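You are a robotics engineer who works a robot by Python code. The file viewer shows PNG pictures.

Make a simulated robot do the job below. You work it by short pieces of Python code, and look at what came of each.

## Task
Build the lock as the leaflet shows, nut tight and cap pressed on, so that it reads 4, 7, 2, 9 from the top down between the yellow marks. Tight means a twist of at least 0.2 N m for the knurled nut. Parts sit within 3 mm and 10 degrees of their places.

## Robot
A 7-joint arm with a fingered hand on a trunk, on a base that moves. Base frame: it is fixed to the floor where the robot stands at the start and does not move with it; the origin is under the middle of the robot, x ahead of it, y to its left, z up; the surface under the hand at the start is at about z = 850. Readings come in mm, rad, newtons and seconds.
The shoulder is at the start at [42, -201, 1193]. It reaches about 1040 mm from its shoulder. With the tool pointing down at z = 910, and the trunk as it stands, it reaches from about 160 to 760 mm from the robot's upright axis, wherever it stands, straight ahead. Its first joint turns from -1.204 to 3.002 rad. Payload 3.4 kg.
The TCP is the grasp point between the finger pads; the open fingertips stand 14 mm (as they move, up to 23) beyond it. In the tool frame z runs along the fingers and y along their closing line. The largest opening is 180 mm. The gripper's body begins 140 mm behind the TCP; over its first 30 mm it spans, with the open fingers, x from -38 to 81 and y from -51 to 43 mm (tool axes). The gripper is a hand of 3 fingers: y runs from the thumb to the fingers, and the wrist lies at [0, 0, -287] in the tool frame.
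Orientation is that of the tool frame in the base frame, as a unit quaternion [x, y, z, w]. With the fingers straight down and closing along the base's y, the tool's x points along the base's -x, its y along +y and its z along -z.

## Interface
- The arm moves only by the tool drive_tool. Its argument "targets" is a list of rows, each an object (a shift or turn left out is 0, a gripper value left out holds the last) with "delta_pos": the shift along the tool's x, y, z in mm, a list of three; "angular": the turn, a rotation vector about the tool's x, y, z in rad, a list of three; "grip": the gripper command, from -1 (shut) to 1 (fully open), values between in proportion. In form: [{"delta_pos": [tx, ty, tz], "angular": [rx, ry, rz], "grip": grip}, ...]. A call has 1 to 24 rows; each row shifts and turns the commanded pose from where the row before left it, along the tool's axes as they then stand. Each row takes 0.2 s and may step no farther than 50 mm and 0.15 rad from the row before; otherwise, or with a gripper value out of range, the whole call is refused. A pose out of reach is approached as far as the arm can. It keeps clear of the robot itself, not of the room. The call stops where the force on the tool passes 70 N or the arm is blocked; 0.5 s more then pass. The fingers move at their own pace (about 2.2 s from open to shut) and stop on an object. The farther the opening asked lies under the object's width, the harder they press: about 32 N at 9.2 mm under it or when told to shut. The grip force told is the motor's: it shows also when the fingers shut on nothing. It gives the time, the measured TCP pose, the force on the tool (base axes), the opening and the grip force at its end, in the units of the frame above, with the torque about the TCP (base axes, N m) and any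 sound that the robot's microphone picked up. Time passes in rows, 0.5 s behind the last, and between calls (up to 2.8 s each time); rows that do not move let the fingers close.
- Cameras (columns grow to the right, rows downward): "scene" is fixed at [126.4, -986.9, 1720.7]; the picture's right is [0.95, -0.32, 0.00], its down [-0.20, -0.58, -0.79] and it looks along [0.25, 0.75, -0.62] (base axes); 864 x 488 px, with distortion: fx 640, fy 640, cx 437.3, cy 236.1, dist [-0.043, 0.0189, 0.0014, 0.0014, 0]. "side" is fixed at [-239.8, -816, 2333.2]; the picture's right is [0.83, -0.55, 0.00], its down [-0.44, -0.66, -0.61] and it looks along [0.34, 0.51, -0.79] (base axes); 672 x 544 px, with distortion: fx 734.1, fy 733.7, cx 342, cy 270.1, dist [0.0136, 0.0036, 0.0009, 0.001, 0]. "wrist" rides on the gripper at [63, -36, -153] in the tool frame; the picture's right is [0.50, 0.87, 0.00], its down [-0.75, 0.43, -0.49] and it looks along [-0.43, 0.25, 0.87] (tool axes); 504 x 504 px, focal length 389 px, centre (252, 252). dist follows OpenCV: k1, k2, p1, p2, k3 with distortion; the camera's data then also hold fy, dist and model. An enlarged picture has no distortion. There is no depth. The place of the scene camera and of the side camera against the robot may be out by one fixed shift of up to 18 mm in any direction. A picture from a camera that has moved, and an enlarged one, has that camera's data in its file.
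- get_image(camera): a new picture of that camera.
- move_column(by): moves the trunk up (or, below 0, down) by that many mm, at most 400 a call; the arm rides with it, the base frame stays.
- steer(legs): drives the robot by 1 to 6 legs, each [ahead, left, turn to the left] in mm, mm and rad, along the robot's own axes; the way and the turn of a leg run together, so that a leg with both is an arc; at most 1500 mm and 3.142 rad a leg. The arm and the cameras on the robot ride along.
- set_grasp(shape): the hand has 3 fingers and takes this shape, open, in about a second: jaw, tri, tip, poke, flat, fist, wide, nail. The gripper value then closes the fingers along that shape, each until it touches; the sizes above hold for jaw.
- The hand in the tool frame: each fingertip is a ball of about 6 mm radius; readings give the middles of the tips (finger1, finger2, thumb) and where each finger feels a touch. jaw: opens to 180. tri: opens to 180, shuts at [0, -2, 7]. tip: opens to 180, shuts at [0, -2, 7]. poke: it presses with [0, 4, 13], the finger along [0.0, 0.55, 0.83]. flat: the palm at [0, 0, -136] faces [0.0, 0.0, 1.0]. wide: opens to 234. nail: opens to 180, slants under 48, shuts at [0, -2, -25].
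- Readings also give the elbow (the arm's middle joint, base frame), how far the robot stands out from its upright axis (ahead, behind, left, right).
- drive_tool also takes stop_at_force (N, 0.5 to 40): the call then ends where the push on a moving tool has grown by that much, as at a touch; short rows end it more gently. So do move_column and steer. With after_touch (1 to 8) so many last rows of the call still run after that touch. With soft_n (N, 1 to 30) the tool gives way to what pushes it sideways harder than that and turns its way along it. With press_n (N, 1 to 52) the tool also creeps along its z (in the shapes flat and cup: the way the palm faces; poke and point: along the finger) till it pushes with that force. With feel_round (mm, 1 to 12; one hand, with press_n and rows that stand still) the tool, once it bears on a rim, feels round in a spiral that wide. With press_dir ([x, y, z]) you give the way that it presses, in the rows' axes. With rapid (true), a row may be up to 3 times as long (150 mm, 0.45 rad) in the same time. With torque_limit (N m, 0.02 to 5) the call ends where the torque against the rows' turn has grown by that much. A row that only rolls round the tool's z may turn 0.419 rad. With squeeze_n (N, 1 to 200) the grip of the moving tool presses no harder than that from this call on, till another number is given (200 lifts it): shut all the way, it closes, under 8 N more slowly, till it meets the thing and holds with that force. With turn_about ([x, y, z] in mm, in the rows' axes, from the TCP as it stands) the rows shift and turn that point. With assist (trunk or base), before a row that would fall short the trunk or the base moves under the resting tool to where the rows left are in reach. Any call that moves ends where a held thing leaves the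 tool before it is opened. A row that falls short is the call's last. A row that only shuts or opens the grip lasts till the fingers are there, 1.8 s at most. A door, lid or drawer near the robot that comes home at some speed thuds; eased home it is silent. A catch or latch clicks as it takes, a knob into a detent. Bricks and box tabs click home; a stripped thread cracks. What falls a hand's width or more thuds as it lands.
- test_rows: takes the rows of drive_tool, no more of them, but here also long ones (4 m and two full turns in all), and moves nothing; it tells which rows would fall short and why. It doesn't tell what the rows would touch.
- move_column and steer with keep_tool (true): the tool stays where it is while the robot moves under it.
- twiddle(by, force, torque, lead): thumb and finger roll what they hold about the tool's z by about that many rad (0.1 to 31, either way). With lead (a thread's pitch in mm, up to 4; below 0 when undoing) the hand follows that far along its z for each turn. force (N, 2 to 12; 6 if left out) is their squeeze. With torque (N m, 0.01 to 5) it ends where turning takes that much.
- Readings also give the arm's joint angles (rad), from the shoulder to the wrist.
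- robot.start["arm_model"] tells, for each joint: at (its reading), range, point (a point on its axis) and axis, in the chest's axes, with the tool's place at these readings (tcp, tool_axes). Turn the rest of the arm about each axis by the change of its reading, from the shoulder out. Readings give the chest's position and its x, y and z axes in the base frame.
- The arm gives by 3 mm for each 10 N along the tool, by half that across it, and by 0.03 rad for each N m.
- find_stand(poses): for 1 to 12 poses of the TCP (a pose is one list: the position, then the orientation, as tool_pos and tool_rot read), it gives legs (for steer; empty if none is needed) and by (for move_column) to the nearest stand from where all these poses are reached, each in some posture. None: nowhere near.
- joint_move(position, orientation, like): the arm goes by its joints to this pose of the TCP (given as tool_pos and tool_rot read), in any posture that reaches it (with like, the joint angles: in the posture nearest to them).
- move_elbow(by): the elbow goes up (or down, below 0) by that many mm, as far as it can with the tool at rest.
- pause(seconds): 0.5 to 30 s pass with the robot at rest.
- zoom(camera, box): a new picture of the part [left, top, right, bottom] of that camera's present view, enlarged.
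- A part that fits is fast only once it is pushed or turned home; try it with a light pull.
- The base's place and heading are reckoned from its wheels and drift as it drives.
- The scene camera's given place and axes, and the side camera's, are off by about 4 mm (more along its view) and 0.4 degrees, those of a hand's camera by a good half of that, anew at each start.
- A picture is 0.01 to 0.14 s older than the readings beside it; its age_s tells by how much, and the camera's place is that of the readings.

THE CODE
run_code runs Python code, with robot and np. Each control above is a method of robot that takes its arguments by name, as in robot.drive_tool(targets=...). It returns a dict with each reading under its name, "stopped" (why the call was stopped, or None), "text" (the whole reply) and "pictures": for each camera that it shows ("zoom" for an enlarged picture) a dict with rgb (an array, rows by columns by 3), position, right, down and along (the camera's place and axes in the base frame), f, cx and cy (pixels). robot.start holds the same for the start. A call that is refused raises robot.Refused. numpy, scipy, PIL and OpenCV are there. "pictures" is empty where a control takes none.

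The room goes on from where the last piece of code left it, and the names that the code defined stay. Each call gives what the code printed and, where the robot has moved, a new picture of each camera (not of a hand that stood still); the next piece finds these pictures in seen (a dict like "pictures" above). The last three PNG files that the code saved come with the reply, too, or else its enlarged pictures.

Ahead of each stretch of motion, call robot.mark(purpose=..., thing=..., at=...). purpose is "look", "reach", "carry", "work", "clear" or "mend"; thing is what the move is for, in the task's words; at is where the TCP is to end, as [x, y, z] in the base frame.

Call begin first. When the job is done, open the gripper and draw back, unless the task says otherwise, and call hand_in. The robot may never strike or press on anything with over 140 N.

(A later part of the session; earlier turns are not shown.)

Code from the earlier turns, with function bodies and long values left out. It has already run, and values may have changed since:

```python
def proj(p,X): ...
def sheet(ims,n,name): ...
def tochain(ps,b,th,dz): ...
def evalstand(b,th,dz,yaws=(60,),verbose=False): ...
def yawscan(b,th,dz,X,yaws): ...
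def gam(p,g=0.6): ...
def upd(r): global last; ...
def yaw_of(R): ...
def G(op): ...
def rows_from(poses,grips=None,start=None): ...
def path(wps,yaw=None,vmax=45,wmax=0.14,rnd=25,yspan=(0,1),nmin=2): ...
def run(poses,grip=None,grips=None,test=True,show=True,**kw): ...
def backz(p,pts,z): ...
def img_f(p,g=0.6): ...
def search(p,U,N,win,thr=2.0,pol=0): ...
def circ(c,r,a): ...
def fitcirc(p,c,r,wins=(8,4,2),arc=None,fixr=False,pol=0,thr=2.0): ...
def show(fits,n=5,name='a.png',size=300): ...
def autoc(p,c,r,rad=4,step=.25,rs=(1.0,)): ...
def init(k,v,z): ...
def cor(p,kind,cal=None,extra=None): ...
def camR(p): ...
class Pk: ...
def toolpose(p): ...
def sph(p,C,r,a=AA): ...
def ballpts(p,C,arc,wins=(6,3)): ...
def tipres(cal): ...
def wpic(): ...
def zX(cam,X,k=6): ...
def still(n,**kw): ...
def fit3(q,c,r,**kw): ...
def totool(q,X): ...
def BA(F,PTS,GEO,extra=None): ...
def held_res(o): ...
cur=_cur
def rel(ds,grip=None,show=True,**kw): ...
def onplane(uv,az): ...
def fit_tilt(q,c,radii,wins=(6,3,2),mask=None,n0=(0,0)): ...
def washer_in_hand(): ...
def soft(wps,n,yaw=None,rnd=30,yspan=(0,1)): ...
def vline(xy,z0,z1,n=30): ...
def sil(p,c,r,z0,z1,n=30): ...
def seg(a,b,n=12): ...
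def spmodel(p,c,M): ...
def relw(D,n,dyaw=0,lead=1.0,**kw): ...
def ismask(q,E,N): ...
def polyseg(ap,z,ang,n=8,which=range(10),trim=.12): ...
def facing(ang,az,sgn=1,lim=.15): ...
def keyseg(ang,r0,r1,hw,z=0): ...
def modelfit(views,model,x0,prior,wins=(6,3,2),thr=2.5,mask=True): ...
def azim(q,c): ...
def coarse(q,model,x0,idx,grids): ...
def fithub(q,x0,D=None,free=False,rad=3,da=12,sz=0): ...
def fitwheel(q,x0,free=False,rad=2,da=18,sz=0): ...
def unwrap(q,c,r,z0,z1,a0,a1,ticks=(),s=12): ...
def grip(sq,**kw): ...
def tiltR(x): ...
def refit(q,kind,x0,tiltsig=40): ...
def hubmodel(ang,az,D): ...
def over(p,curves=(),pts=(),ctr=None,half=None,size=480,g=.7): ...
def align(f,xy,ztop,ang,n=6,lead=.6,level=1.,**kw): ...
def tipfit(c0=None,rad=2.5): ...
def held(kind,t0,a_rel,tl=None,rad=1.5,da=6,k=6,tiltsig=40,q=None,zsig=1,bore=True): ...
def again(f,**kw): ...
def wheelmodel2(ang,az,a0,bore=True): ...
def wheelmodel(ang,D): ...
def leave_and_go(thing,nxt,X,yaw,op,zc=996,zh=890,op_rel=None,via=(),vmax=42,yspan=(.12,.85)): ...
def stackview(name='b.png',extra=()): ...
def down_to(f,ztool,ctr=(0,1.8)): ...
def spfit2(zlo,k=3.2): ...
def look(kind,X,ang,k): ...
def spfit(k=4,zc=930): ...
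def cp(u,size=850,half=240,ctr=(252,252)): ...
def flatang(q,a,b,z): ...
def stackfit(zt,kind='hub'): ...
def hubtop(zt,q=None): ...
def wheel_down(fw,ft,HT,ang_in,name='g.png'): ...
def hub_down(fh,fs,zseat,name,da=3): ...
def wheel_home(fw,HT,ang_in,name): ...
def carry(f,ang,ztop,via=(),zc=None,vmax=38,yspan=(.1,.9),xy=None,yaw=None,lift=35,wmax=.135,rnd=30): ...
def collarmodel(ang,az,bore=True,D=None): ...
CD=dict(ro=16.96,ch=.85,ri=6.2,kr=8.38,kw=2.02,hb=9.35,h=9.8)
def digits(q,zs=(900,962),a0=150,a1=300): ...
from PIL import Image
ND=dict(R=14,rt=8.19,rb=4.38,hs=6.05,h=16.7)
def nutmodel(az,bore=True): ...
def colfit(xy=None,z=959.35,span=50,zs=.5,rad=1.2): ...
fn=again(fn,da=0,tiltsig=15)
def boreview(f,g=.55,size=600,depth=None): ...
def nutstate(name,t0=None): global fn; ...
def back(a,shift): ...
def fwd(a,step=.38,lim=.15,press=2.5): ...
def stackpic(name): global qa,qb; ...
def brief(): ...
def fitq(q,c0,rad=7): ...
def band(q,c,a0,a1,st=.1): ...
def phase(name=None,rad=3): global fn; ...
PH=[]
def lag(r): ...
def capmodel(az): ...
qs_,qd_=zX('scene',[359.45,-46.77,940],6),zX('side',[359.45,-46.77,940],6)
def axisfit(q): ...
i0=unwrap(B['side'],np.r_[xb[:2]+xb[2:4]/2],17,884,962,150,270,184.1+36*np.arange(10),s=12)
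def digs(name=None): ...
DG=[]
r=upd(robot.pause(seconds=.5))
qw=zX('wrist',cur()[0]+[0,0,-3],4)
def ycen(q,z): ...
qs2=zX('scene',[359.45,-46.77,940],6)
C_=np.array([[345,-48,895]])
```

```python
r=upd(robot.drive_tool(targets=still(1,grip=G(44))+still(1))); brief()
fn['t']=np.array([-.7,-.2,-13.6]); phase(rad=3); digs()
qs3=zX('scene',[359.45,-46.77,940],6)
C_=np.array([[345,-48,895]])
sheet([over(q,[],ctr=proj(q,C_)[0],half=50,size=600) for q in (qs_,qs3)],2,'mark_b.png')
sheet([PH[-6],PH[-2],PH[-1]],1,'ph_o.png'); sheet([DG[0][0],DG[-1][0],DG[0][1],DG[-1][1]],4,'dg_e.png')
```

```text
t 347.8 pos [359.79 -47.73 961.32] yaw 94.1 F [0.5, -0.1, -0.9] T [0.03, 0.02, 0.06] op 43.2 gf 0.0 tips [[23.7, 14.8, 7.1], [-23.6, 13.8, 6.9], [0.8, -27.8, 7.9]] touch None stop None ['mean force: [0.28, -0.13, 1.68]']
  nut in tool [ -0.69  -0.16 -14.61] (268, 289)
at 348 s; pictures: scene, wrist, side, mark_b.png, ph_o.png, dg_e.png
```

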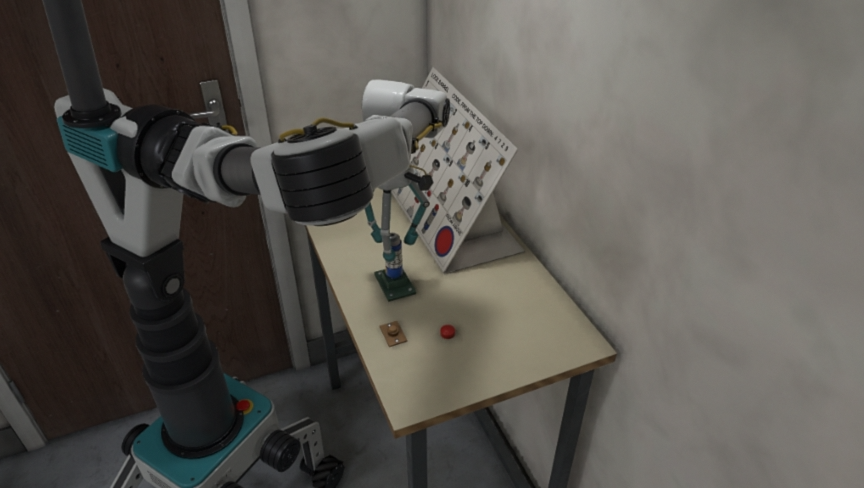

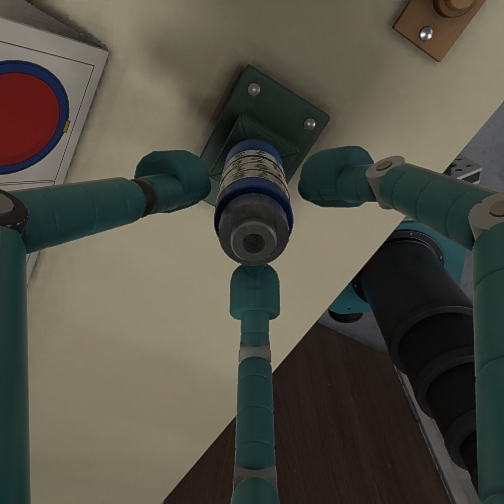

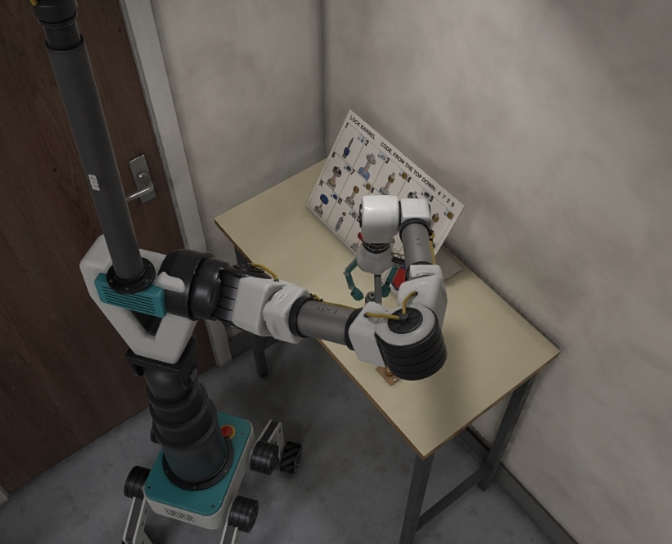

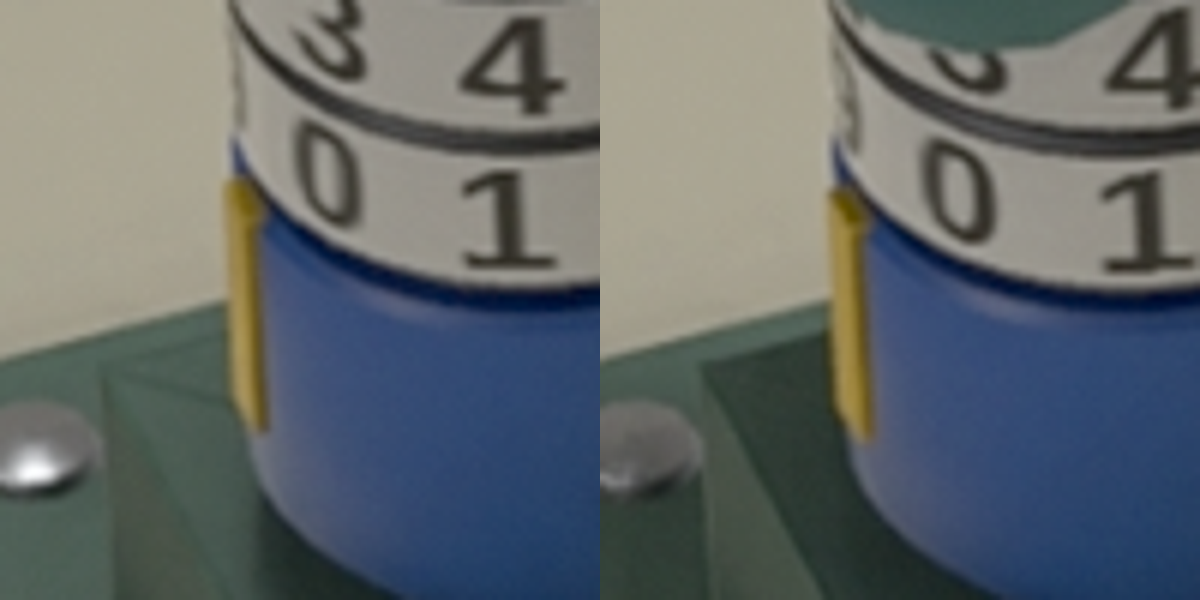

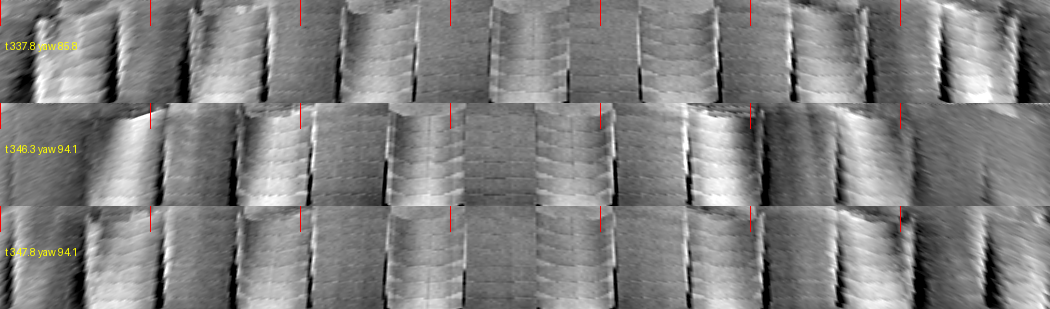

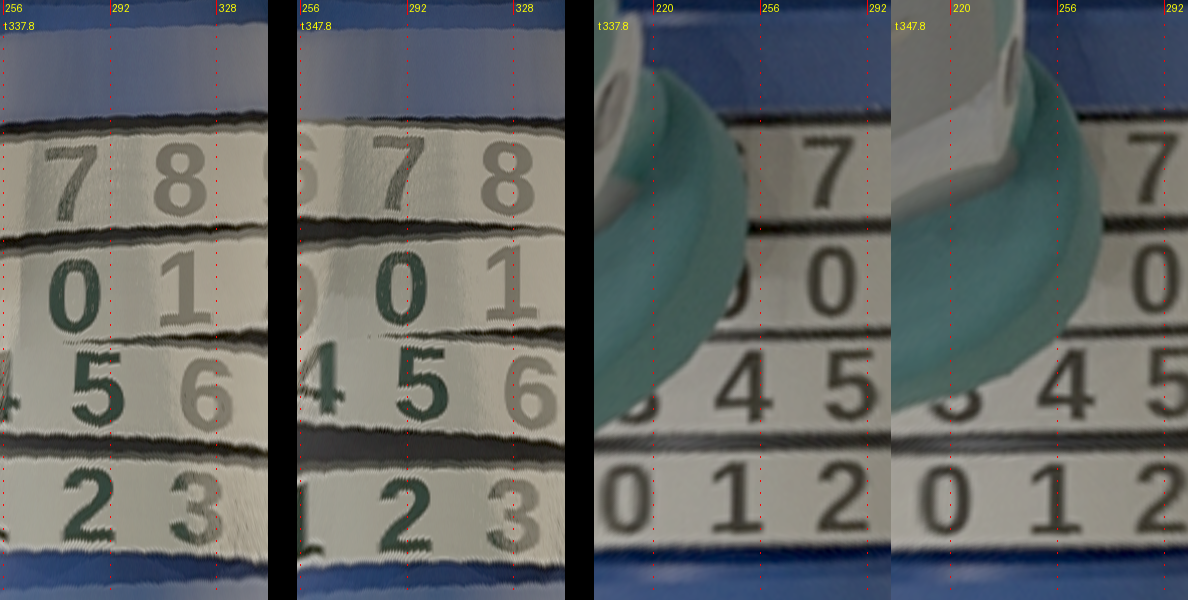

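```python
robot.mark(purpose="reach",thing="knurled nut",at=[359.6,-47,973])
r=rel([(-.3,.15,-3.5),(-.3,.15,-5.2),(0,0,-3.0)])
fn['t']=np.array([0,-.4,-2.9]); phase(rad=3); nutstate('bore_ab.png')
```

```text
t 348.8 pos [360.12 -48.23 972.96] yaw 94.0 F [0.1, 1.0, 0.4] T [-0.01, 0.03, -0.02] op 43.2 gf 0.0 tips [[23.7, 14.8, 7.1], [-23.6, 13.8, 6.9], [0.8, -27.8, 7.9]] touch None stop None []
  nut in tool [-0.93 -0.25 -3.24] (288, 302)
nut at [360.27 -48.   976.03] ang 94.1 tilt mrad [-4.14 -1.41] in tool [-0.87 -0.29 -3.41] rel 0.0 (294, 316)
depth peaks [(np.float64(4.0), np.float64(19.4)), (np.float64(3.1), np.float64(9.8)), (np.float64(9.15), np.float64(1.2)), (np.float64(9.7), np.float64(1.1))]
at 349 s; pictures: scene, wrist, side, bore_ab.png
```

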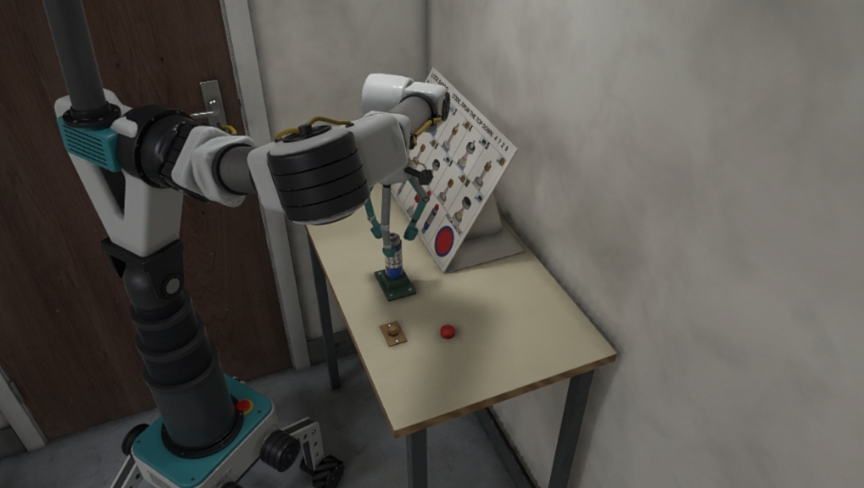

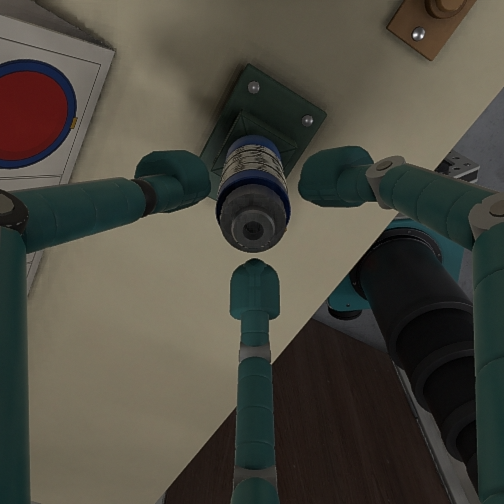

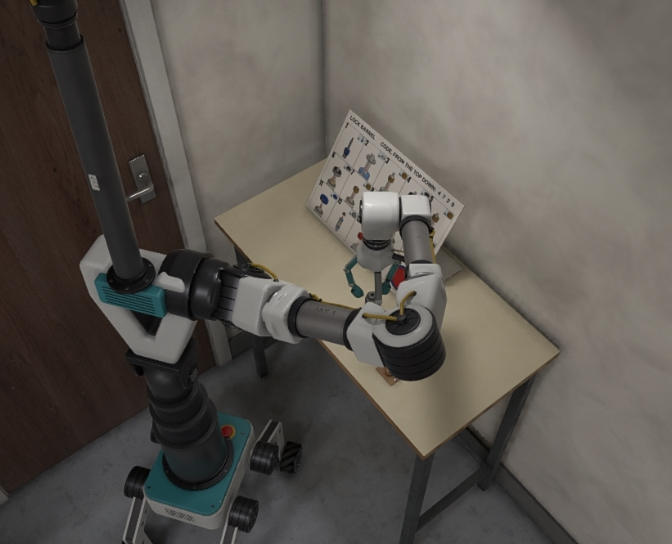

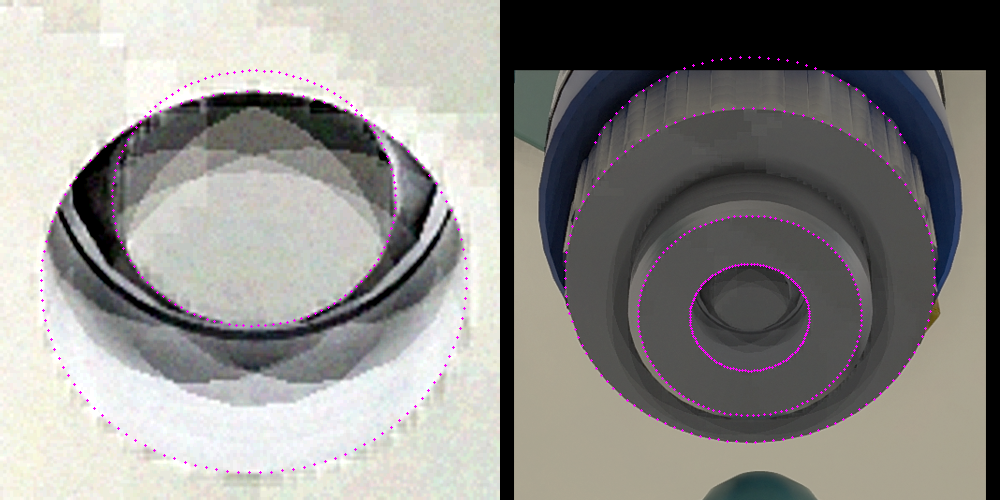

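```python
robot.mark(purpose="work",thing="knurled nut",at=[360,-47.5,973])
r=upd(robot.drive_tool(targets=[dict(delta_pos=[-.8,.1,-.4],grip=G(18.5))]+still(4),squeeze_n=200)); brief(); phase(rad=3)
TS=[]
if r['opening']>22 and r['grasp_force']>14:
    r=upd(robot.drive_tool(targets=[dict(angular=[0,0,.12])]*2+[dict(angular=[0,0,.06])])); brief(); print(lag(r)); TS.append(r['torque'][2]); phase(rad=3)
    for i in range(8):
        LL,ZZ=lag(r)
        if r['torque'][2]>=.31 or np.hypot(*r['wrist_force'][:2])>5 or LL[:2].min()<-12 or LL[:2].max()>32 or ZZ.min()<2.5: break
        if LL[:2].mean()<10: r=upd(robot.drive_tool(targets=[dict(angular=[0,0,.07])]))
        else: r=upd(robot.pause(seconds=.5))
        brief(); print(lag(r)); TS.append(r['torque'][2])
    phase(rad=4)
robot.mark(purpose="clear",thing="knurled nut",at=[360,-47.5,1005])
r=upd(robot.drive_tool(targets=still(1,grip=G(44)))); brief(); fn['t']=np.array([0,-.3,-3]); phase(rad=4); digs()
print(TS); sheet(PH[-5:],1,'ph_p.png'); sheet([DG[-2][0],DG[-1][0],DG[-2][1],DG[-1][1]],4,'dg_f.png')
```

```text
t 350.4 pos [359.65 -47.02 973.04] yaw 94.3 F [-1.3, 0.1, 0.0] T [-0.02, 0.07, -0.03] op 25.5 gf 24.5 tips [[10.8, 7.6, 5.4], [-13.9, 7.3, 5.5], [-0.5, -14.0, 4.7]] touch [[10.8, 7.0, 6.9], [-13.4, 7.0, 7.7], [0.9, -12.8, 5.4]] stop None ['mean force: [-0.15, -0.24, 0.08]']
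  nut in tool [-0.66  0.07 -2.87] (202, 225)
t 351.6 pos [359.84 -45.81 972.98] yaw 77.4 F [-0.2, 0.2, 0.0] T [-0.01, 0.04, 0.1] op 25.6 gf 24.5 tips [[13.6, 6.0, 6.0], [-10.6, 10.4, 5.0], [-0.5, -14.0, 4.7]] touch [[13.2, 5.9, 7.3], [-9.5, 8.4, 6.6], [0.4, -14.4, 5.3]] stop None []
(array([ 6., 14.,  2.]), array([6. , 5. , 4.7]))
  nut in tool [ 1.25 -0.28 -3.13] (208, 224)
t 352.1 pos [359.48 -46.24 972.84] yaw 77.5 F [-0.1, -0.1, -0.9] T [-0.02, 0.03, 0.19] op 25.5 gf 24.4 tips [[13.6, 6.0, 6.0], [-10.6, 10.4, 5.0], [-0.5, -14.0, 4.7]] touch [[13.3, 4.7, 7.8], [-10.0, 7.4, 8.4], [-0.2, -13.9, 4.5]] stop None ['mean force: [0.33, 0.62, 0.36]']
(array([ 6., 14.,  2.]), array([6. , 5. , 4.7]))
t 352.6 pos [359.59 -46.21 972.83] yaw 77.6 F [1.2, 0.7, 0.4] T [0.02, 0.03, 0.2] op 25.6 gf 23.9 tips [[13.6, 6.0, 6.0], [-11.1, 9.3, 5.0], [-0.5, -14.0, 4.7]] touch [[12.8, 4.6, 7.0], [-10.9, 7.5, 8.8], [-0.6, -13.6, 6.0]] stop None ['mean force: [-0.08, 0.54, -0.03]']
(array([ 6., 10.,  2.]), array([6. , 5. , 4.7]))
t 353.5 pos [360.23 -46.04 972.91] yaw 73.7 F [-1.4, 0.0, -0.5] T [0.07, 0.12, 0.35] op 25.6 gf 23.8 tips [[13.6, 6.0, 6.0], [-11.0, 9.4, 4.6], [-0.5, -14.0, 4.7]] touch [[11.5, 5.8, 9.9], [-10.9, 8.4, 9.2], [0.3, -14.1, 5.1]] stop None []
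(array([ 6., 11.,  2.]), array([6. , 4.6, 4.7]))
  nut in tool [ 0.48 -0.31 -2.95] (214, 225)
t 354.9 pos [360.02 -46.72 973.07] yaw 73.1 F [-0.6, -0.4, -0.1] T [0.01, -0.01, 0.01] op 43.1 gf 0.1 tips [[23.3, 13.8, 6.8], [-24.1, 13.6, 6.7], [-0.3, -27.3, 7.2]] touch None stop None ['mean force: [-0.38, 0.49, -0.58]']
  nut in tool [ 0.27  0.2  -2.45] (294, 308)
[0.1, 0.19, 0.2, 0.35]
at 355 s; pictures: scene, wrist, side, ph_p.png, dg_f.png
```

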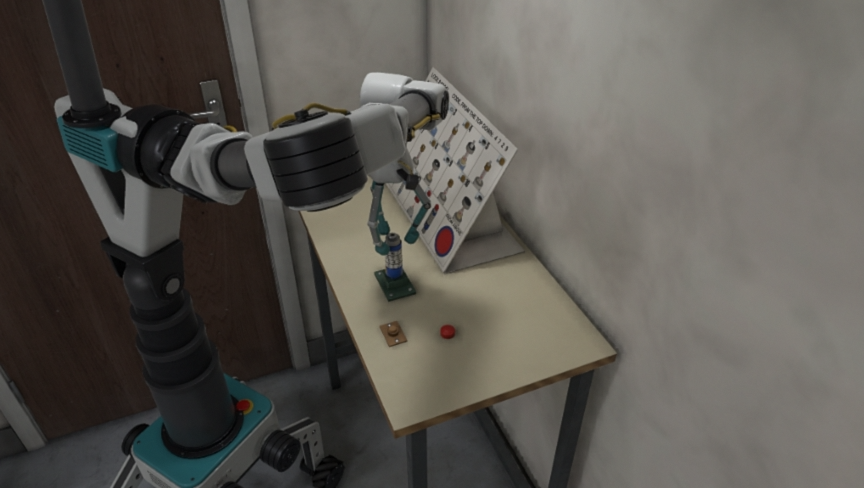

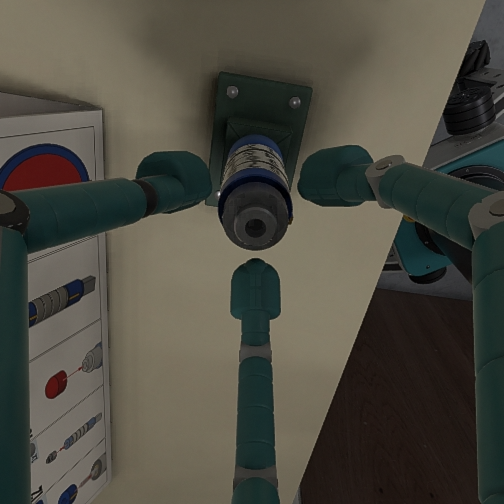

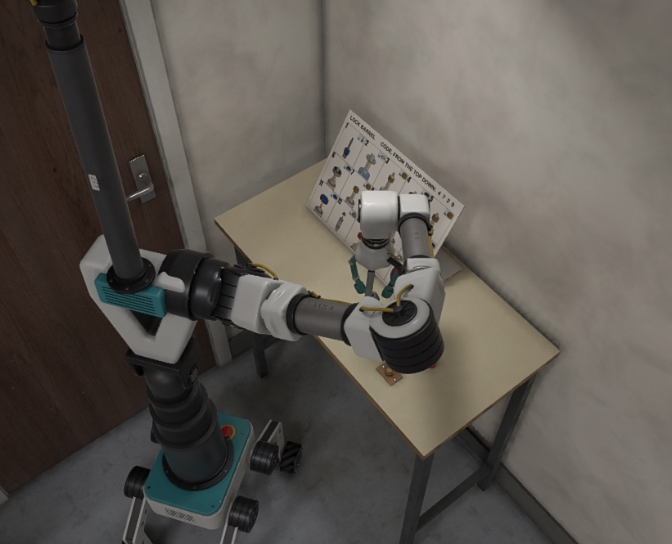

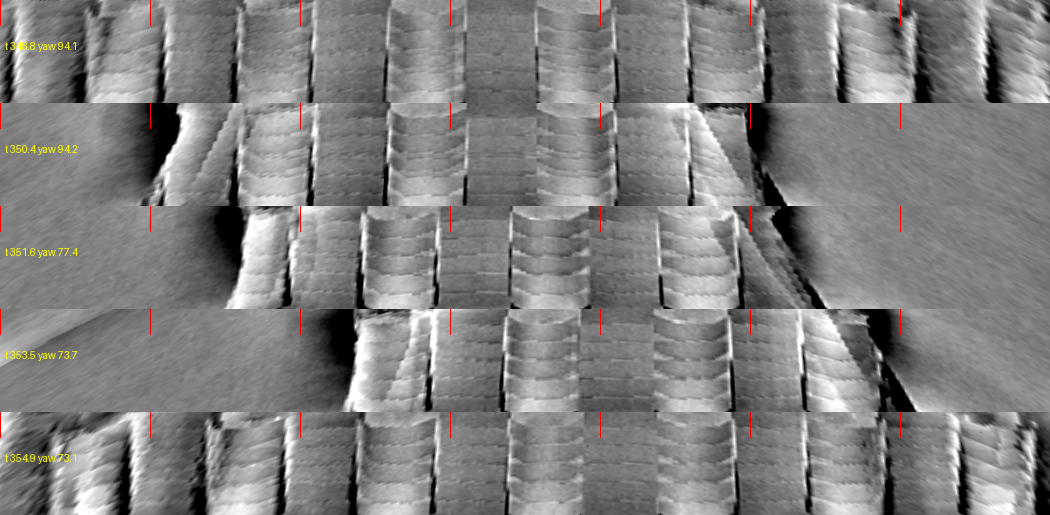

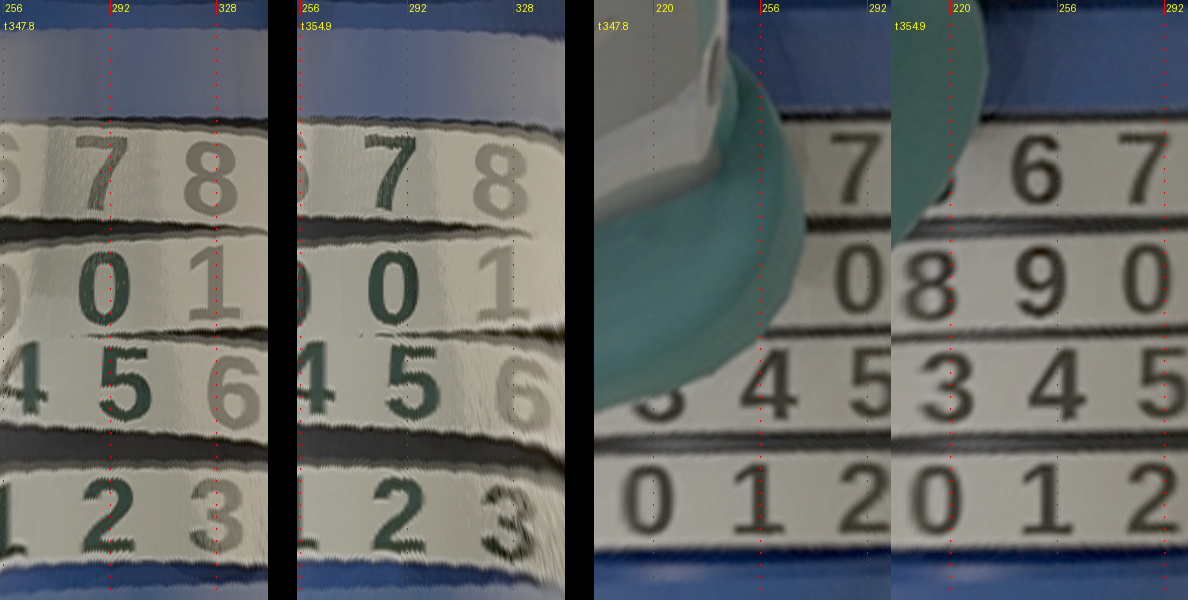

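```python
p,R=cur(); X=np.array([415.2,-211.4]); d=X-p[:2]; d/=np.linalg.norm(d)
robot.mark(purpose="reach",thing="red cap",at=[415.2,-211.4,865])
P=path([[p[0],p[1],1006],[*(p[:2]+d*65),1006],[*X,940],[*X,889]],74,vmax=42,rnd=22); gs=[None]*len(P); gs[min(6,len(P)-1)]=G(40)
r=run(P,grips=gs)
fp=look('cap',[415.2,-211.6,863],0,6)
qd2=zX('side',[359.45,-46.77,940],6); xc=axisfit(qd2)
i2=unwrap(qd2,np.r_[xc[:2]+xc[2:4]/2],17,884,962,150,270,184.1+36*np.arange(10),s=12)
sheet([i0,i2],2,'dig_i.png'); sheet([over(fp['p'],fp['curves'],size=500),over(qd2,[],ctr=proj(qd2,np.array([[359.45,-46.77,930]]))[0],half=130,size=500)],2,'cap_d.png')
```

```text
t 357.2 pos [ 413.91 -210.14  889.48] yaw 74.1 F [-0.4, 0.7, 0.4] T [0.01, -0.02, 0.03] op 39.8 gf 0.1 tips [[23.6, 13.6, 7.3], [-22.6, 12.4, 6.7], [-0.2, -25.8, 6.3]] touch None stop None []
cap at [ 415.09 -210.87  863.57] ang -3.0 tilt mrad [-0.81  0.29] in tool [ 0.77 -1.42 25.88] rel -77.1 (178, 189)
[360.38 -45.65   0.09  -0.05   0.23] (86, 109)
at 357 s; pictures: scene, wrist, side, dig_i.png, cap_d.png
```

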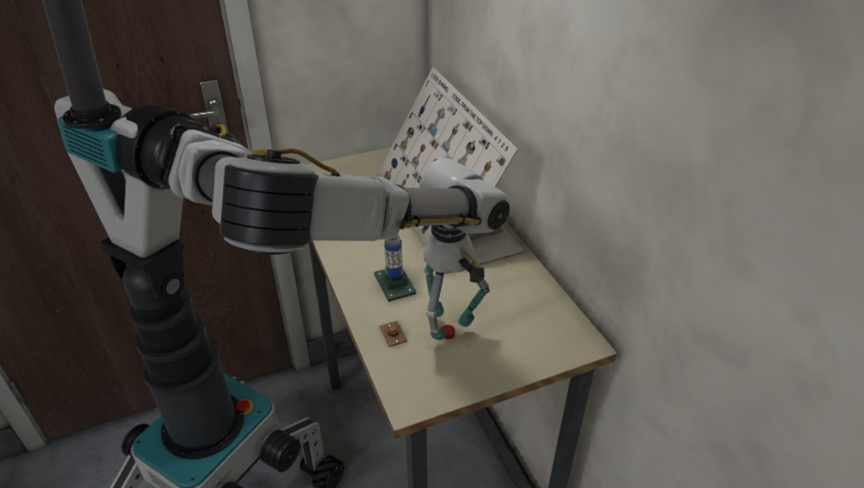

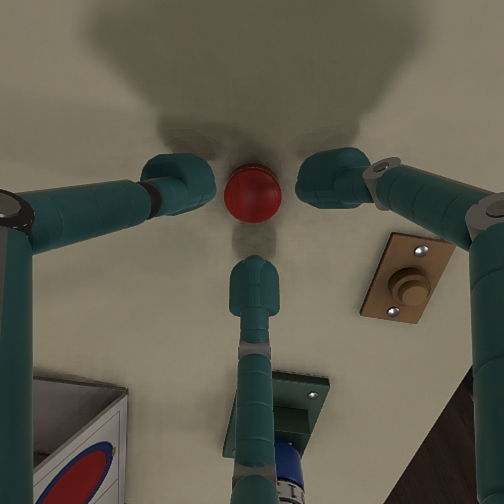

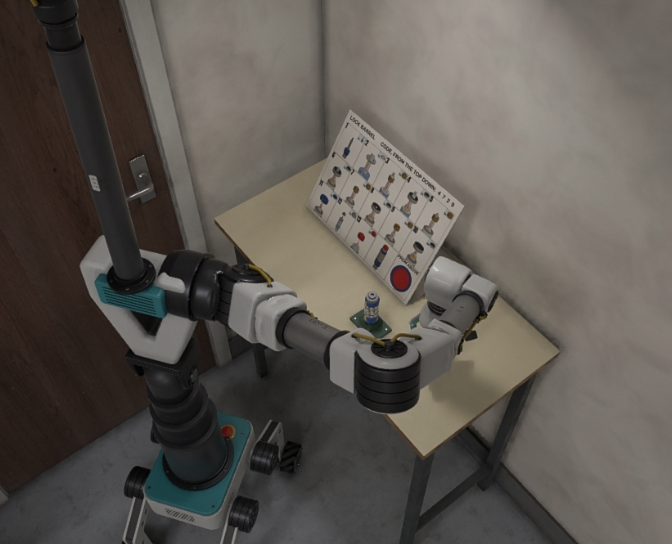

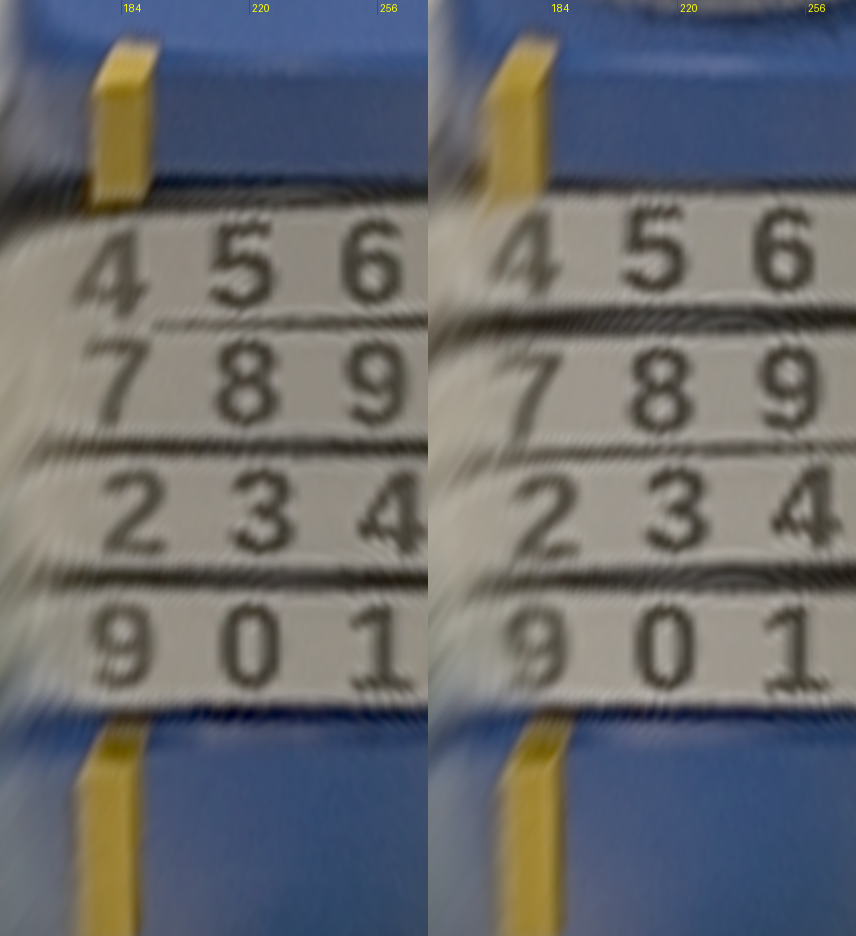

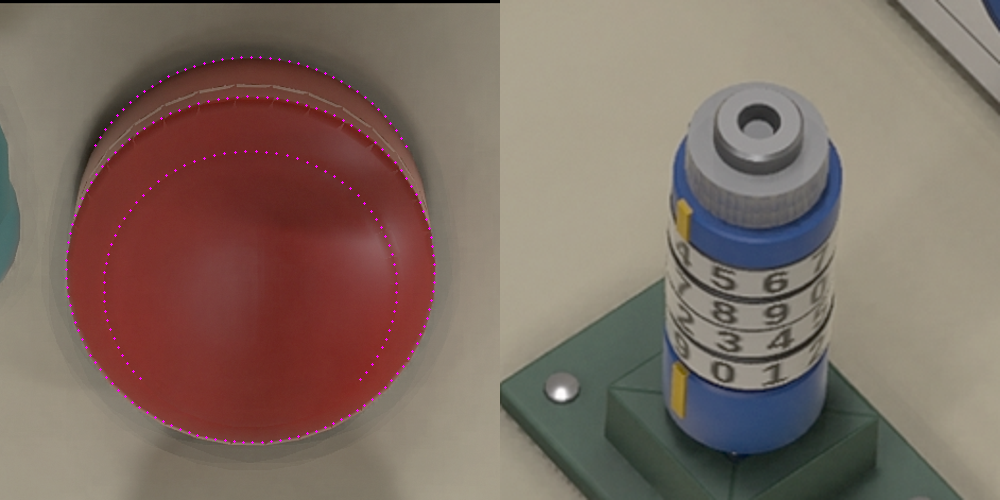

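```python
down_to(fp,2.0,(0.1,0.0))
fp=look('cap',fp['x'][:3],0,6)
if np.abs(fp['t'][:2]).max()<2 and fp['t'][2]<2.9:
    grip(9); fp=held('cap',[0,-.3,fp['t'][2]-.4],0,tl=np.array([0,0,-1.]),rad=2.5,da=0,tiltsig=30)
sheet([over(fp['p'],fp['curves'],size=600)],1,'cap_e.png')
```

```text
t 358.9 pos [ 416.08 -211.19  864.64] yaw 74.1 F [-0.8, -0.3, 0.2] T [-0.02, -0.02, 0.05] op 39.8 gf 0.1 tips [[23.6, 13.6, 7.3], [-22.6, 12.4, 6.7], [-0.2, -25.8, 6.3]] touch None stop None []
cap at [ 415.03 -212.25  863.14] ang -3.0 tilt mrad [-0.49 -0.03] in tool [-0.03  0.45  1.95] rel -77.1 (161, 177)
t 360.2 pos [ 415.99 -211.13  864.6 ] yaw 74.1 F [0.3, -0.4, 0.3] T [-0.01, -0.01, -0.01] op 25.1 gf 8.7 tips [[16.1, 10.0, 7.2], [-15.5, 9.2, 7.3], [-0.2, -16.4, 6.0]] touch [[12.8, 7.8, 6.5], [-12.5, 7.7, 7.4], [0.3, -12.1, 8.0]] stop None ['mean force: [0.09, -0.1, 0.19]']
cap at [ 413.65 -213.01  863.68] ang 74.1 tilt mrad [-16.97 -12.05] in tool [1.09 1.48 1.32] rel 0.0 (111, 141)
at 360 s; pictures: scene, wrist, side, cap_e.png
```

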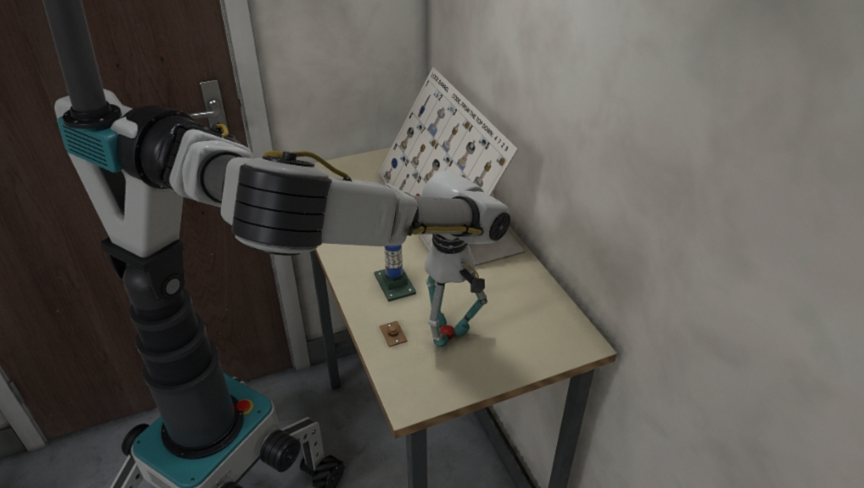

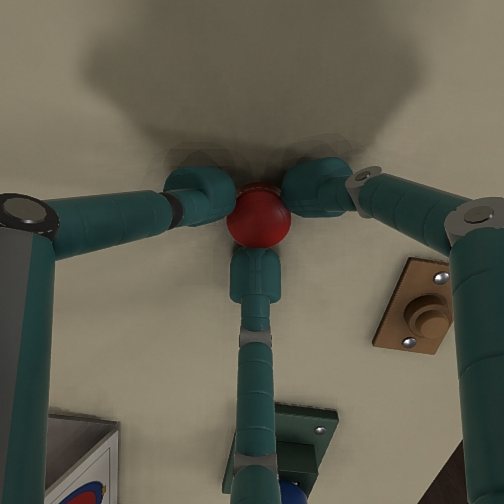

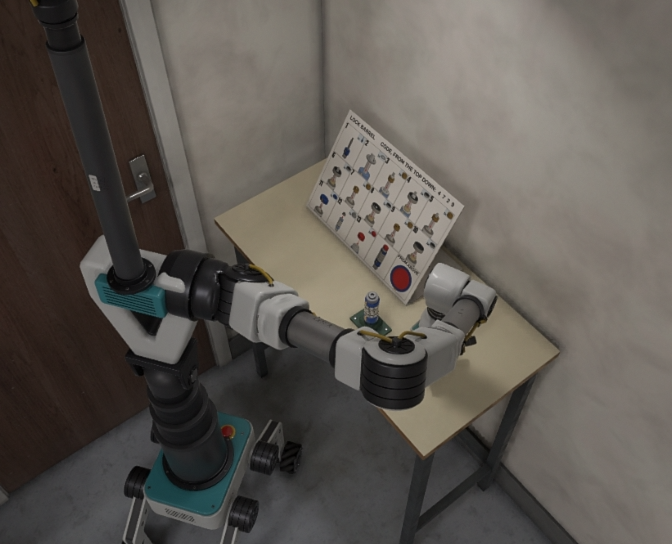

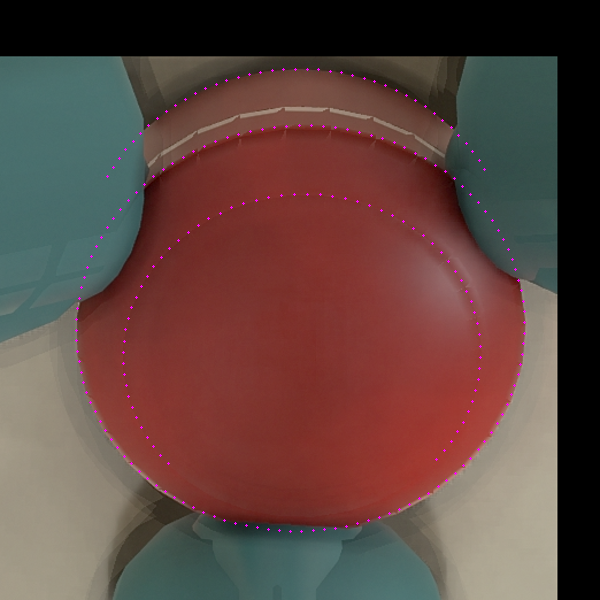

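```python
robot.mark(purpose="carry",thing="red cap",at=[360,-46.8,986])
r=carry(fp,0,997,yaw=74,lift=55,zc=1005,xy=np.array([360.0,-47.2]),vmax=36)
fp=again(fp,da=0,tiltsig=25,rad=1.5)
def nutfit(xy,rad=2.5,span=38):
    c0=np.r_[xy[:2],976.1]; az=azim(wpic(),c0)
    q=zX('wrist',c0+[8*np.cos(np.radians(az)),8*np.sin(np.radians(az)),-10],6)
    def model(x,i): return [circ(x[:3]-[0,0,ND['hs']],14,az+np.arange(-span,span+1,2.)),circ(x[:3]-[0,0,ND['h']],14.1,az+np.arange(-span-6,span+7,2.)),circ(x[:3]-[0,0,ND['h']+CD['ch']],CD['ro'],az+np.arange(-span-6,span+7,2.)),circ(x[:3]-[0,0,ND['h']+CD['hb']],CD['ro'],az+np.arange(-span-16,span+17,2.))]
    g=np.arange(-rad,rad+.01,.1); x=coarse(q,model,np.r_[c0,0],(0,1,3),(g,g,[0]))
    x,sd,n=modelfit([q],model,x,[3,3,.5,0],wins=(3,2),thr=1.5); print('nut',x[:3],sd[:3],n)
    return dict(x=x[:3],p=q,curves=model(x,0))
nf=nutfit([360,-47.2]); print('cap-nut',fp['x'][:3]-nf['x'])
sheet([over(nf['p'],nf['curves'],ctr=(252,252),half=252,size=600),over(fp['p'],fp['curves'],size=600)],2,'cap_f.png')
```

```text
rows 10
t 362.8 pos [362.83 -46.32 999.96] yaw 74.1 F [-0.3, 0.1, 0.4] T [0.01, 0.01, -0.02] op 23.2 gf 8.6 tips [[16.1, 10.0, 7.2], [-15.3, 9.2, 6.9], [0.3, -16.2, 7.3]] touch [[13.0, 7.3, 6.9], [-11.9, 7.9, 6.8], [-0.3, -11.8, 8.3]] stop None []
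cap at [362.19 -47.22 998.53] ang 74.1 tilt mrad [-12.61  25.52] in tool [1.08 0.89 1.19] rel 0.0 (103, 121)
nut [361.24 -48.18 976.23] [0.05 0.12 0.43] (76, 119)
cap-nut [ 0.95  0.96 22.3 ]
at 363 s; pictures: scene, wrist, side, cap_f.png
```

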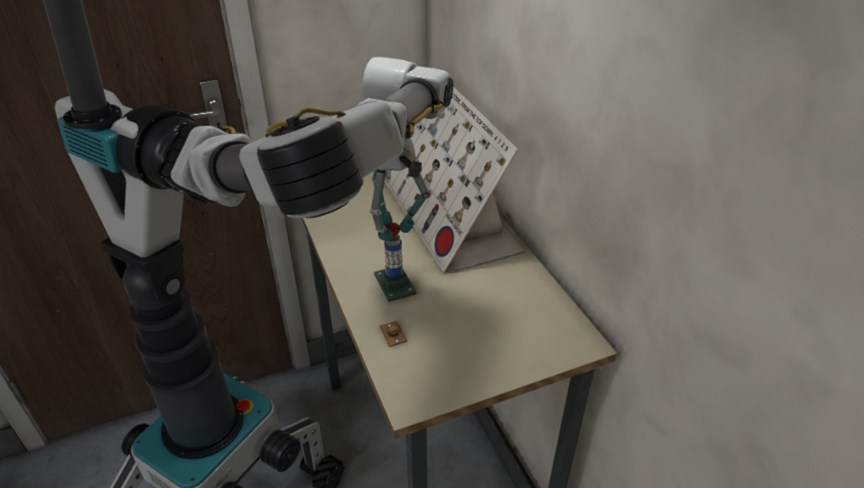

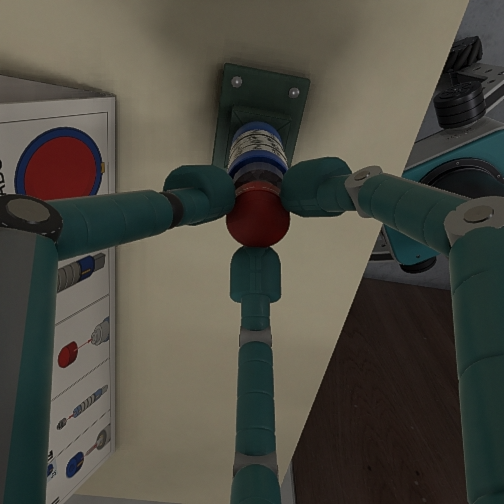

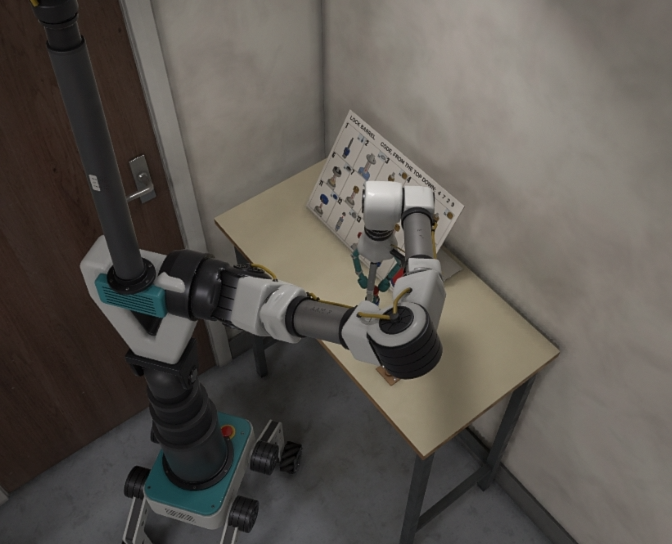

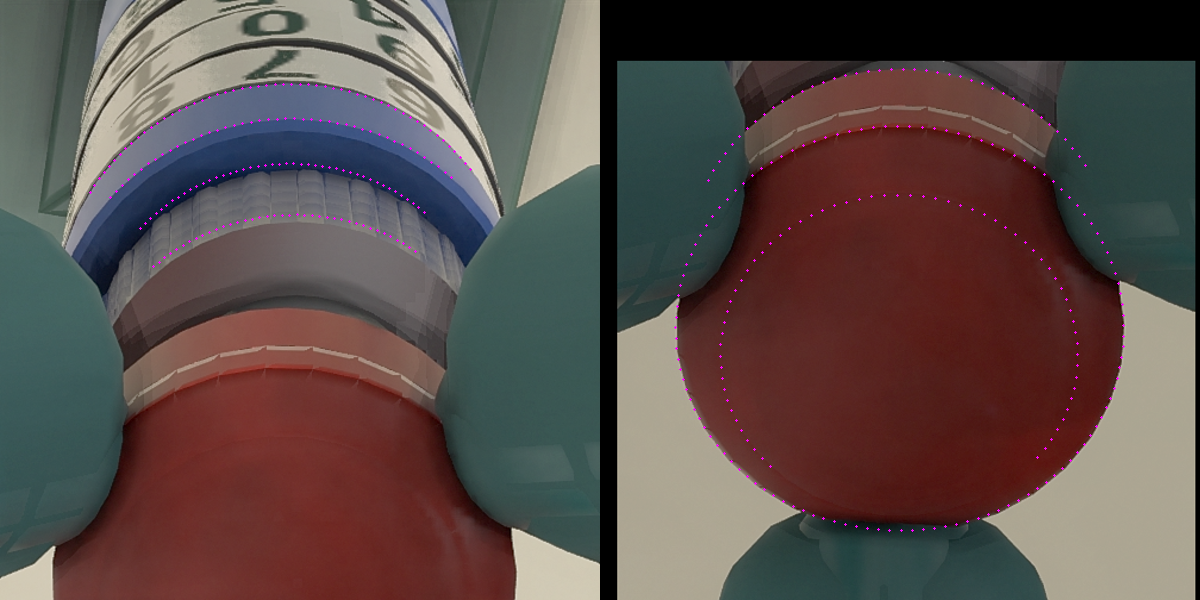

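```python
def nutfit(xy,rad=1.5,span=46):
    c0=np.r_[xy[:2],976.1]; az=azim(wpic(),c0)
    q=zX('wrist',c0+[8*np.cos(np.radians(az)),8*np.sin(np.radians(az)),-10],6)
    def model(x,i): return [circ(x[:3]-[0,0,ND['hs']],14,az+np.arange(-span,span+1,1.5)),circ(x[:3]-[0,0,ND['h']-.2],14.1,az+np.arange(-span-6,span+7,1.5))]
    g=np.arange(-rad,rad+.01,.1); x=coarse(q,model,np.r_[c0,0],(0,1,3),(g,g,[0]))
    x,sd,n=modelfit([q],model,x,[3,3,.4,0],wins=(3,2),thr=1.2); print('nut',x[:3],sd[:3],n)
    return dict(x=x[:3],p=q,curves=model(x,0))
nf=nutfit(nf['x'])
print(fp['sd'])
def rimc(f): return f['x'][:3]-tiltR(f['x'][4:6]).apply([0,0,6.])
print('cap mid - nut',rimc(fp)-nf['x'])
qa=zX('scene',[360,-47,985],6)
sheet([over(nf['p'],nf['curves'],ctr=(252,252),half=252,size=600),over(qa,[],ctr=proj(qa,np.array([[360,-47,982.]]))[0],half=90,size=600),Image.fromarray(gam(fp['p'],.45)['rgb']).resize((600,600))],2,'cap_g.png')
```

```text
nut [361.05 -47.81 976.33] [0.04 0.11 0.37] (101, 128)
[0.04 0.06 0.14 0.   3.01 4.76]
cap mid - nut [ 0.99  0.51 16.21]
at 363 s; pictures: cap_g.png
```

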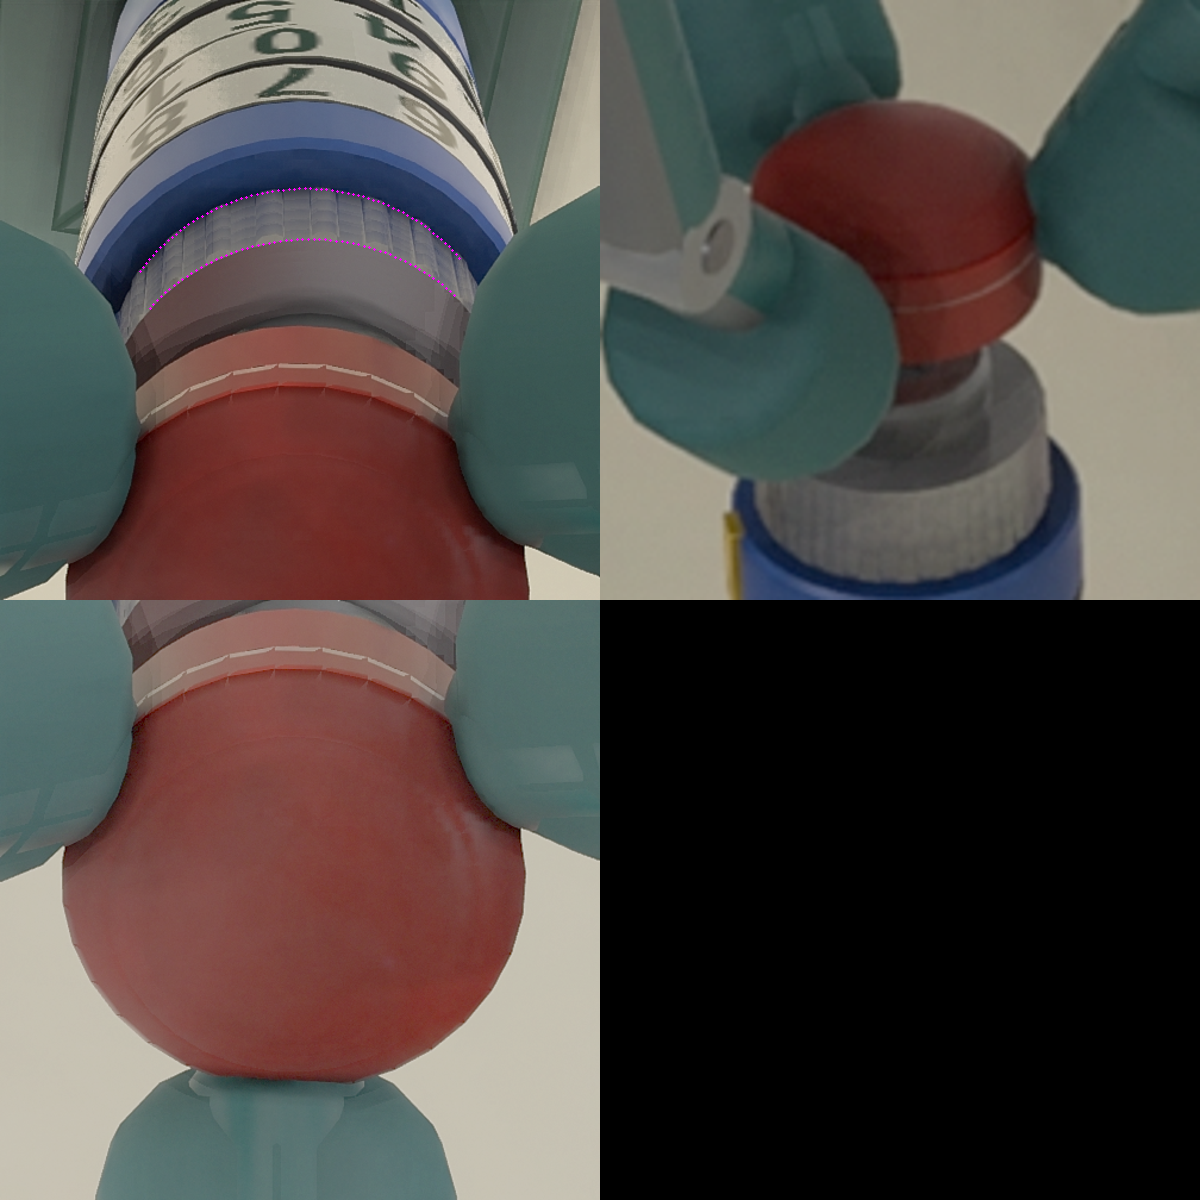

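```python
r=align(fp,nf['x'],nf['x'][2]+13+1.0,None,n=4,level=.75,stop_at_force=3)
fp=again(fp,da=0,tiltsig=15,rad=1.2); nf=nutfit(nf['x'],rad=2,span=42); print('cap mid - nut',rimc(fp)-nf['x'])
sheet([over(nf['p'],nf['curves'],ctr=(252,252),half=252,size=600),over(fp['p'],fp['curves'],size=600)],2,'cap_h.png')
```

```text
shift [-1.14 -0.58 -8.2 ] turn deg [ 0.54 -1.1   0.  ]
t 363.9 pos [360.73 -47.16 992.78] yaw 74.1 F [0.8, 0.3, 0.3] T [-0.04, -0.02, 0.01] op 23.1 gf 8.8 tips [[16.1, 10.0, 7.2], [-15.3, 9.2, 6.9], [0.3, -16.2, 7.3]] touch [[12.3, 7.0, 6.7], [-12.3, 7.8, 7.5], [-0.2, -12.4, 7.7]] stop None []
cap at [358.74 -47.69 991.21] ang 74.2 tilt mrad [ 1.41 15.23] in tool [1.08 0.87 1.23] rel 0.0 (106, 122)
nut [358.75 -46.68 976.31] [0.04 0.13 0.38] (75, 105)
cap mid - nut [-0.1  -1.    8.91]
at 364 s; pictures: scene, wrist, side, cap_h.png
```

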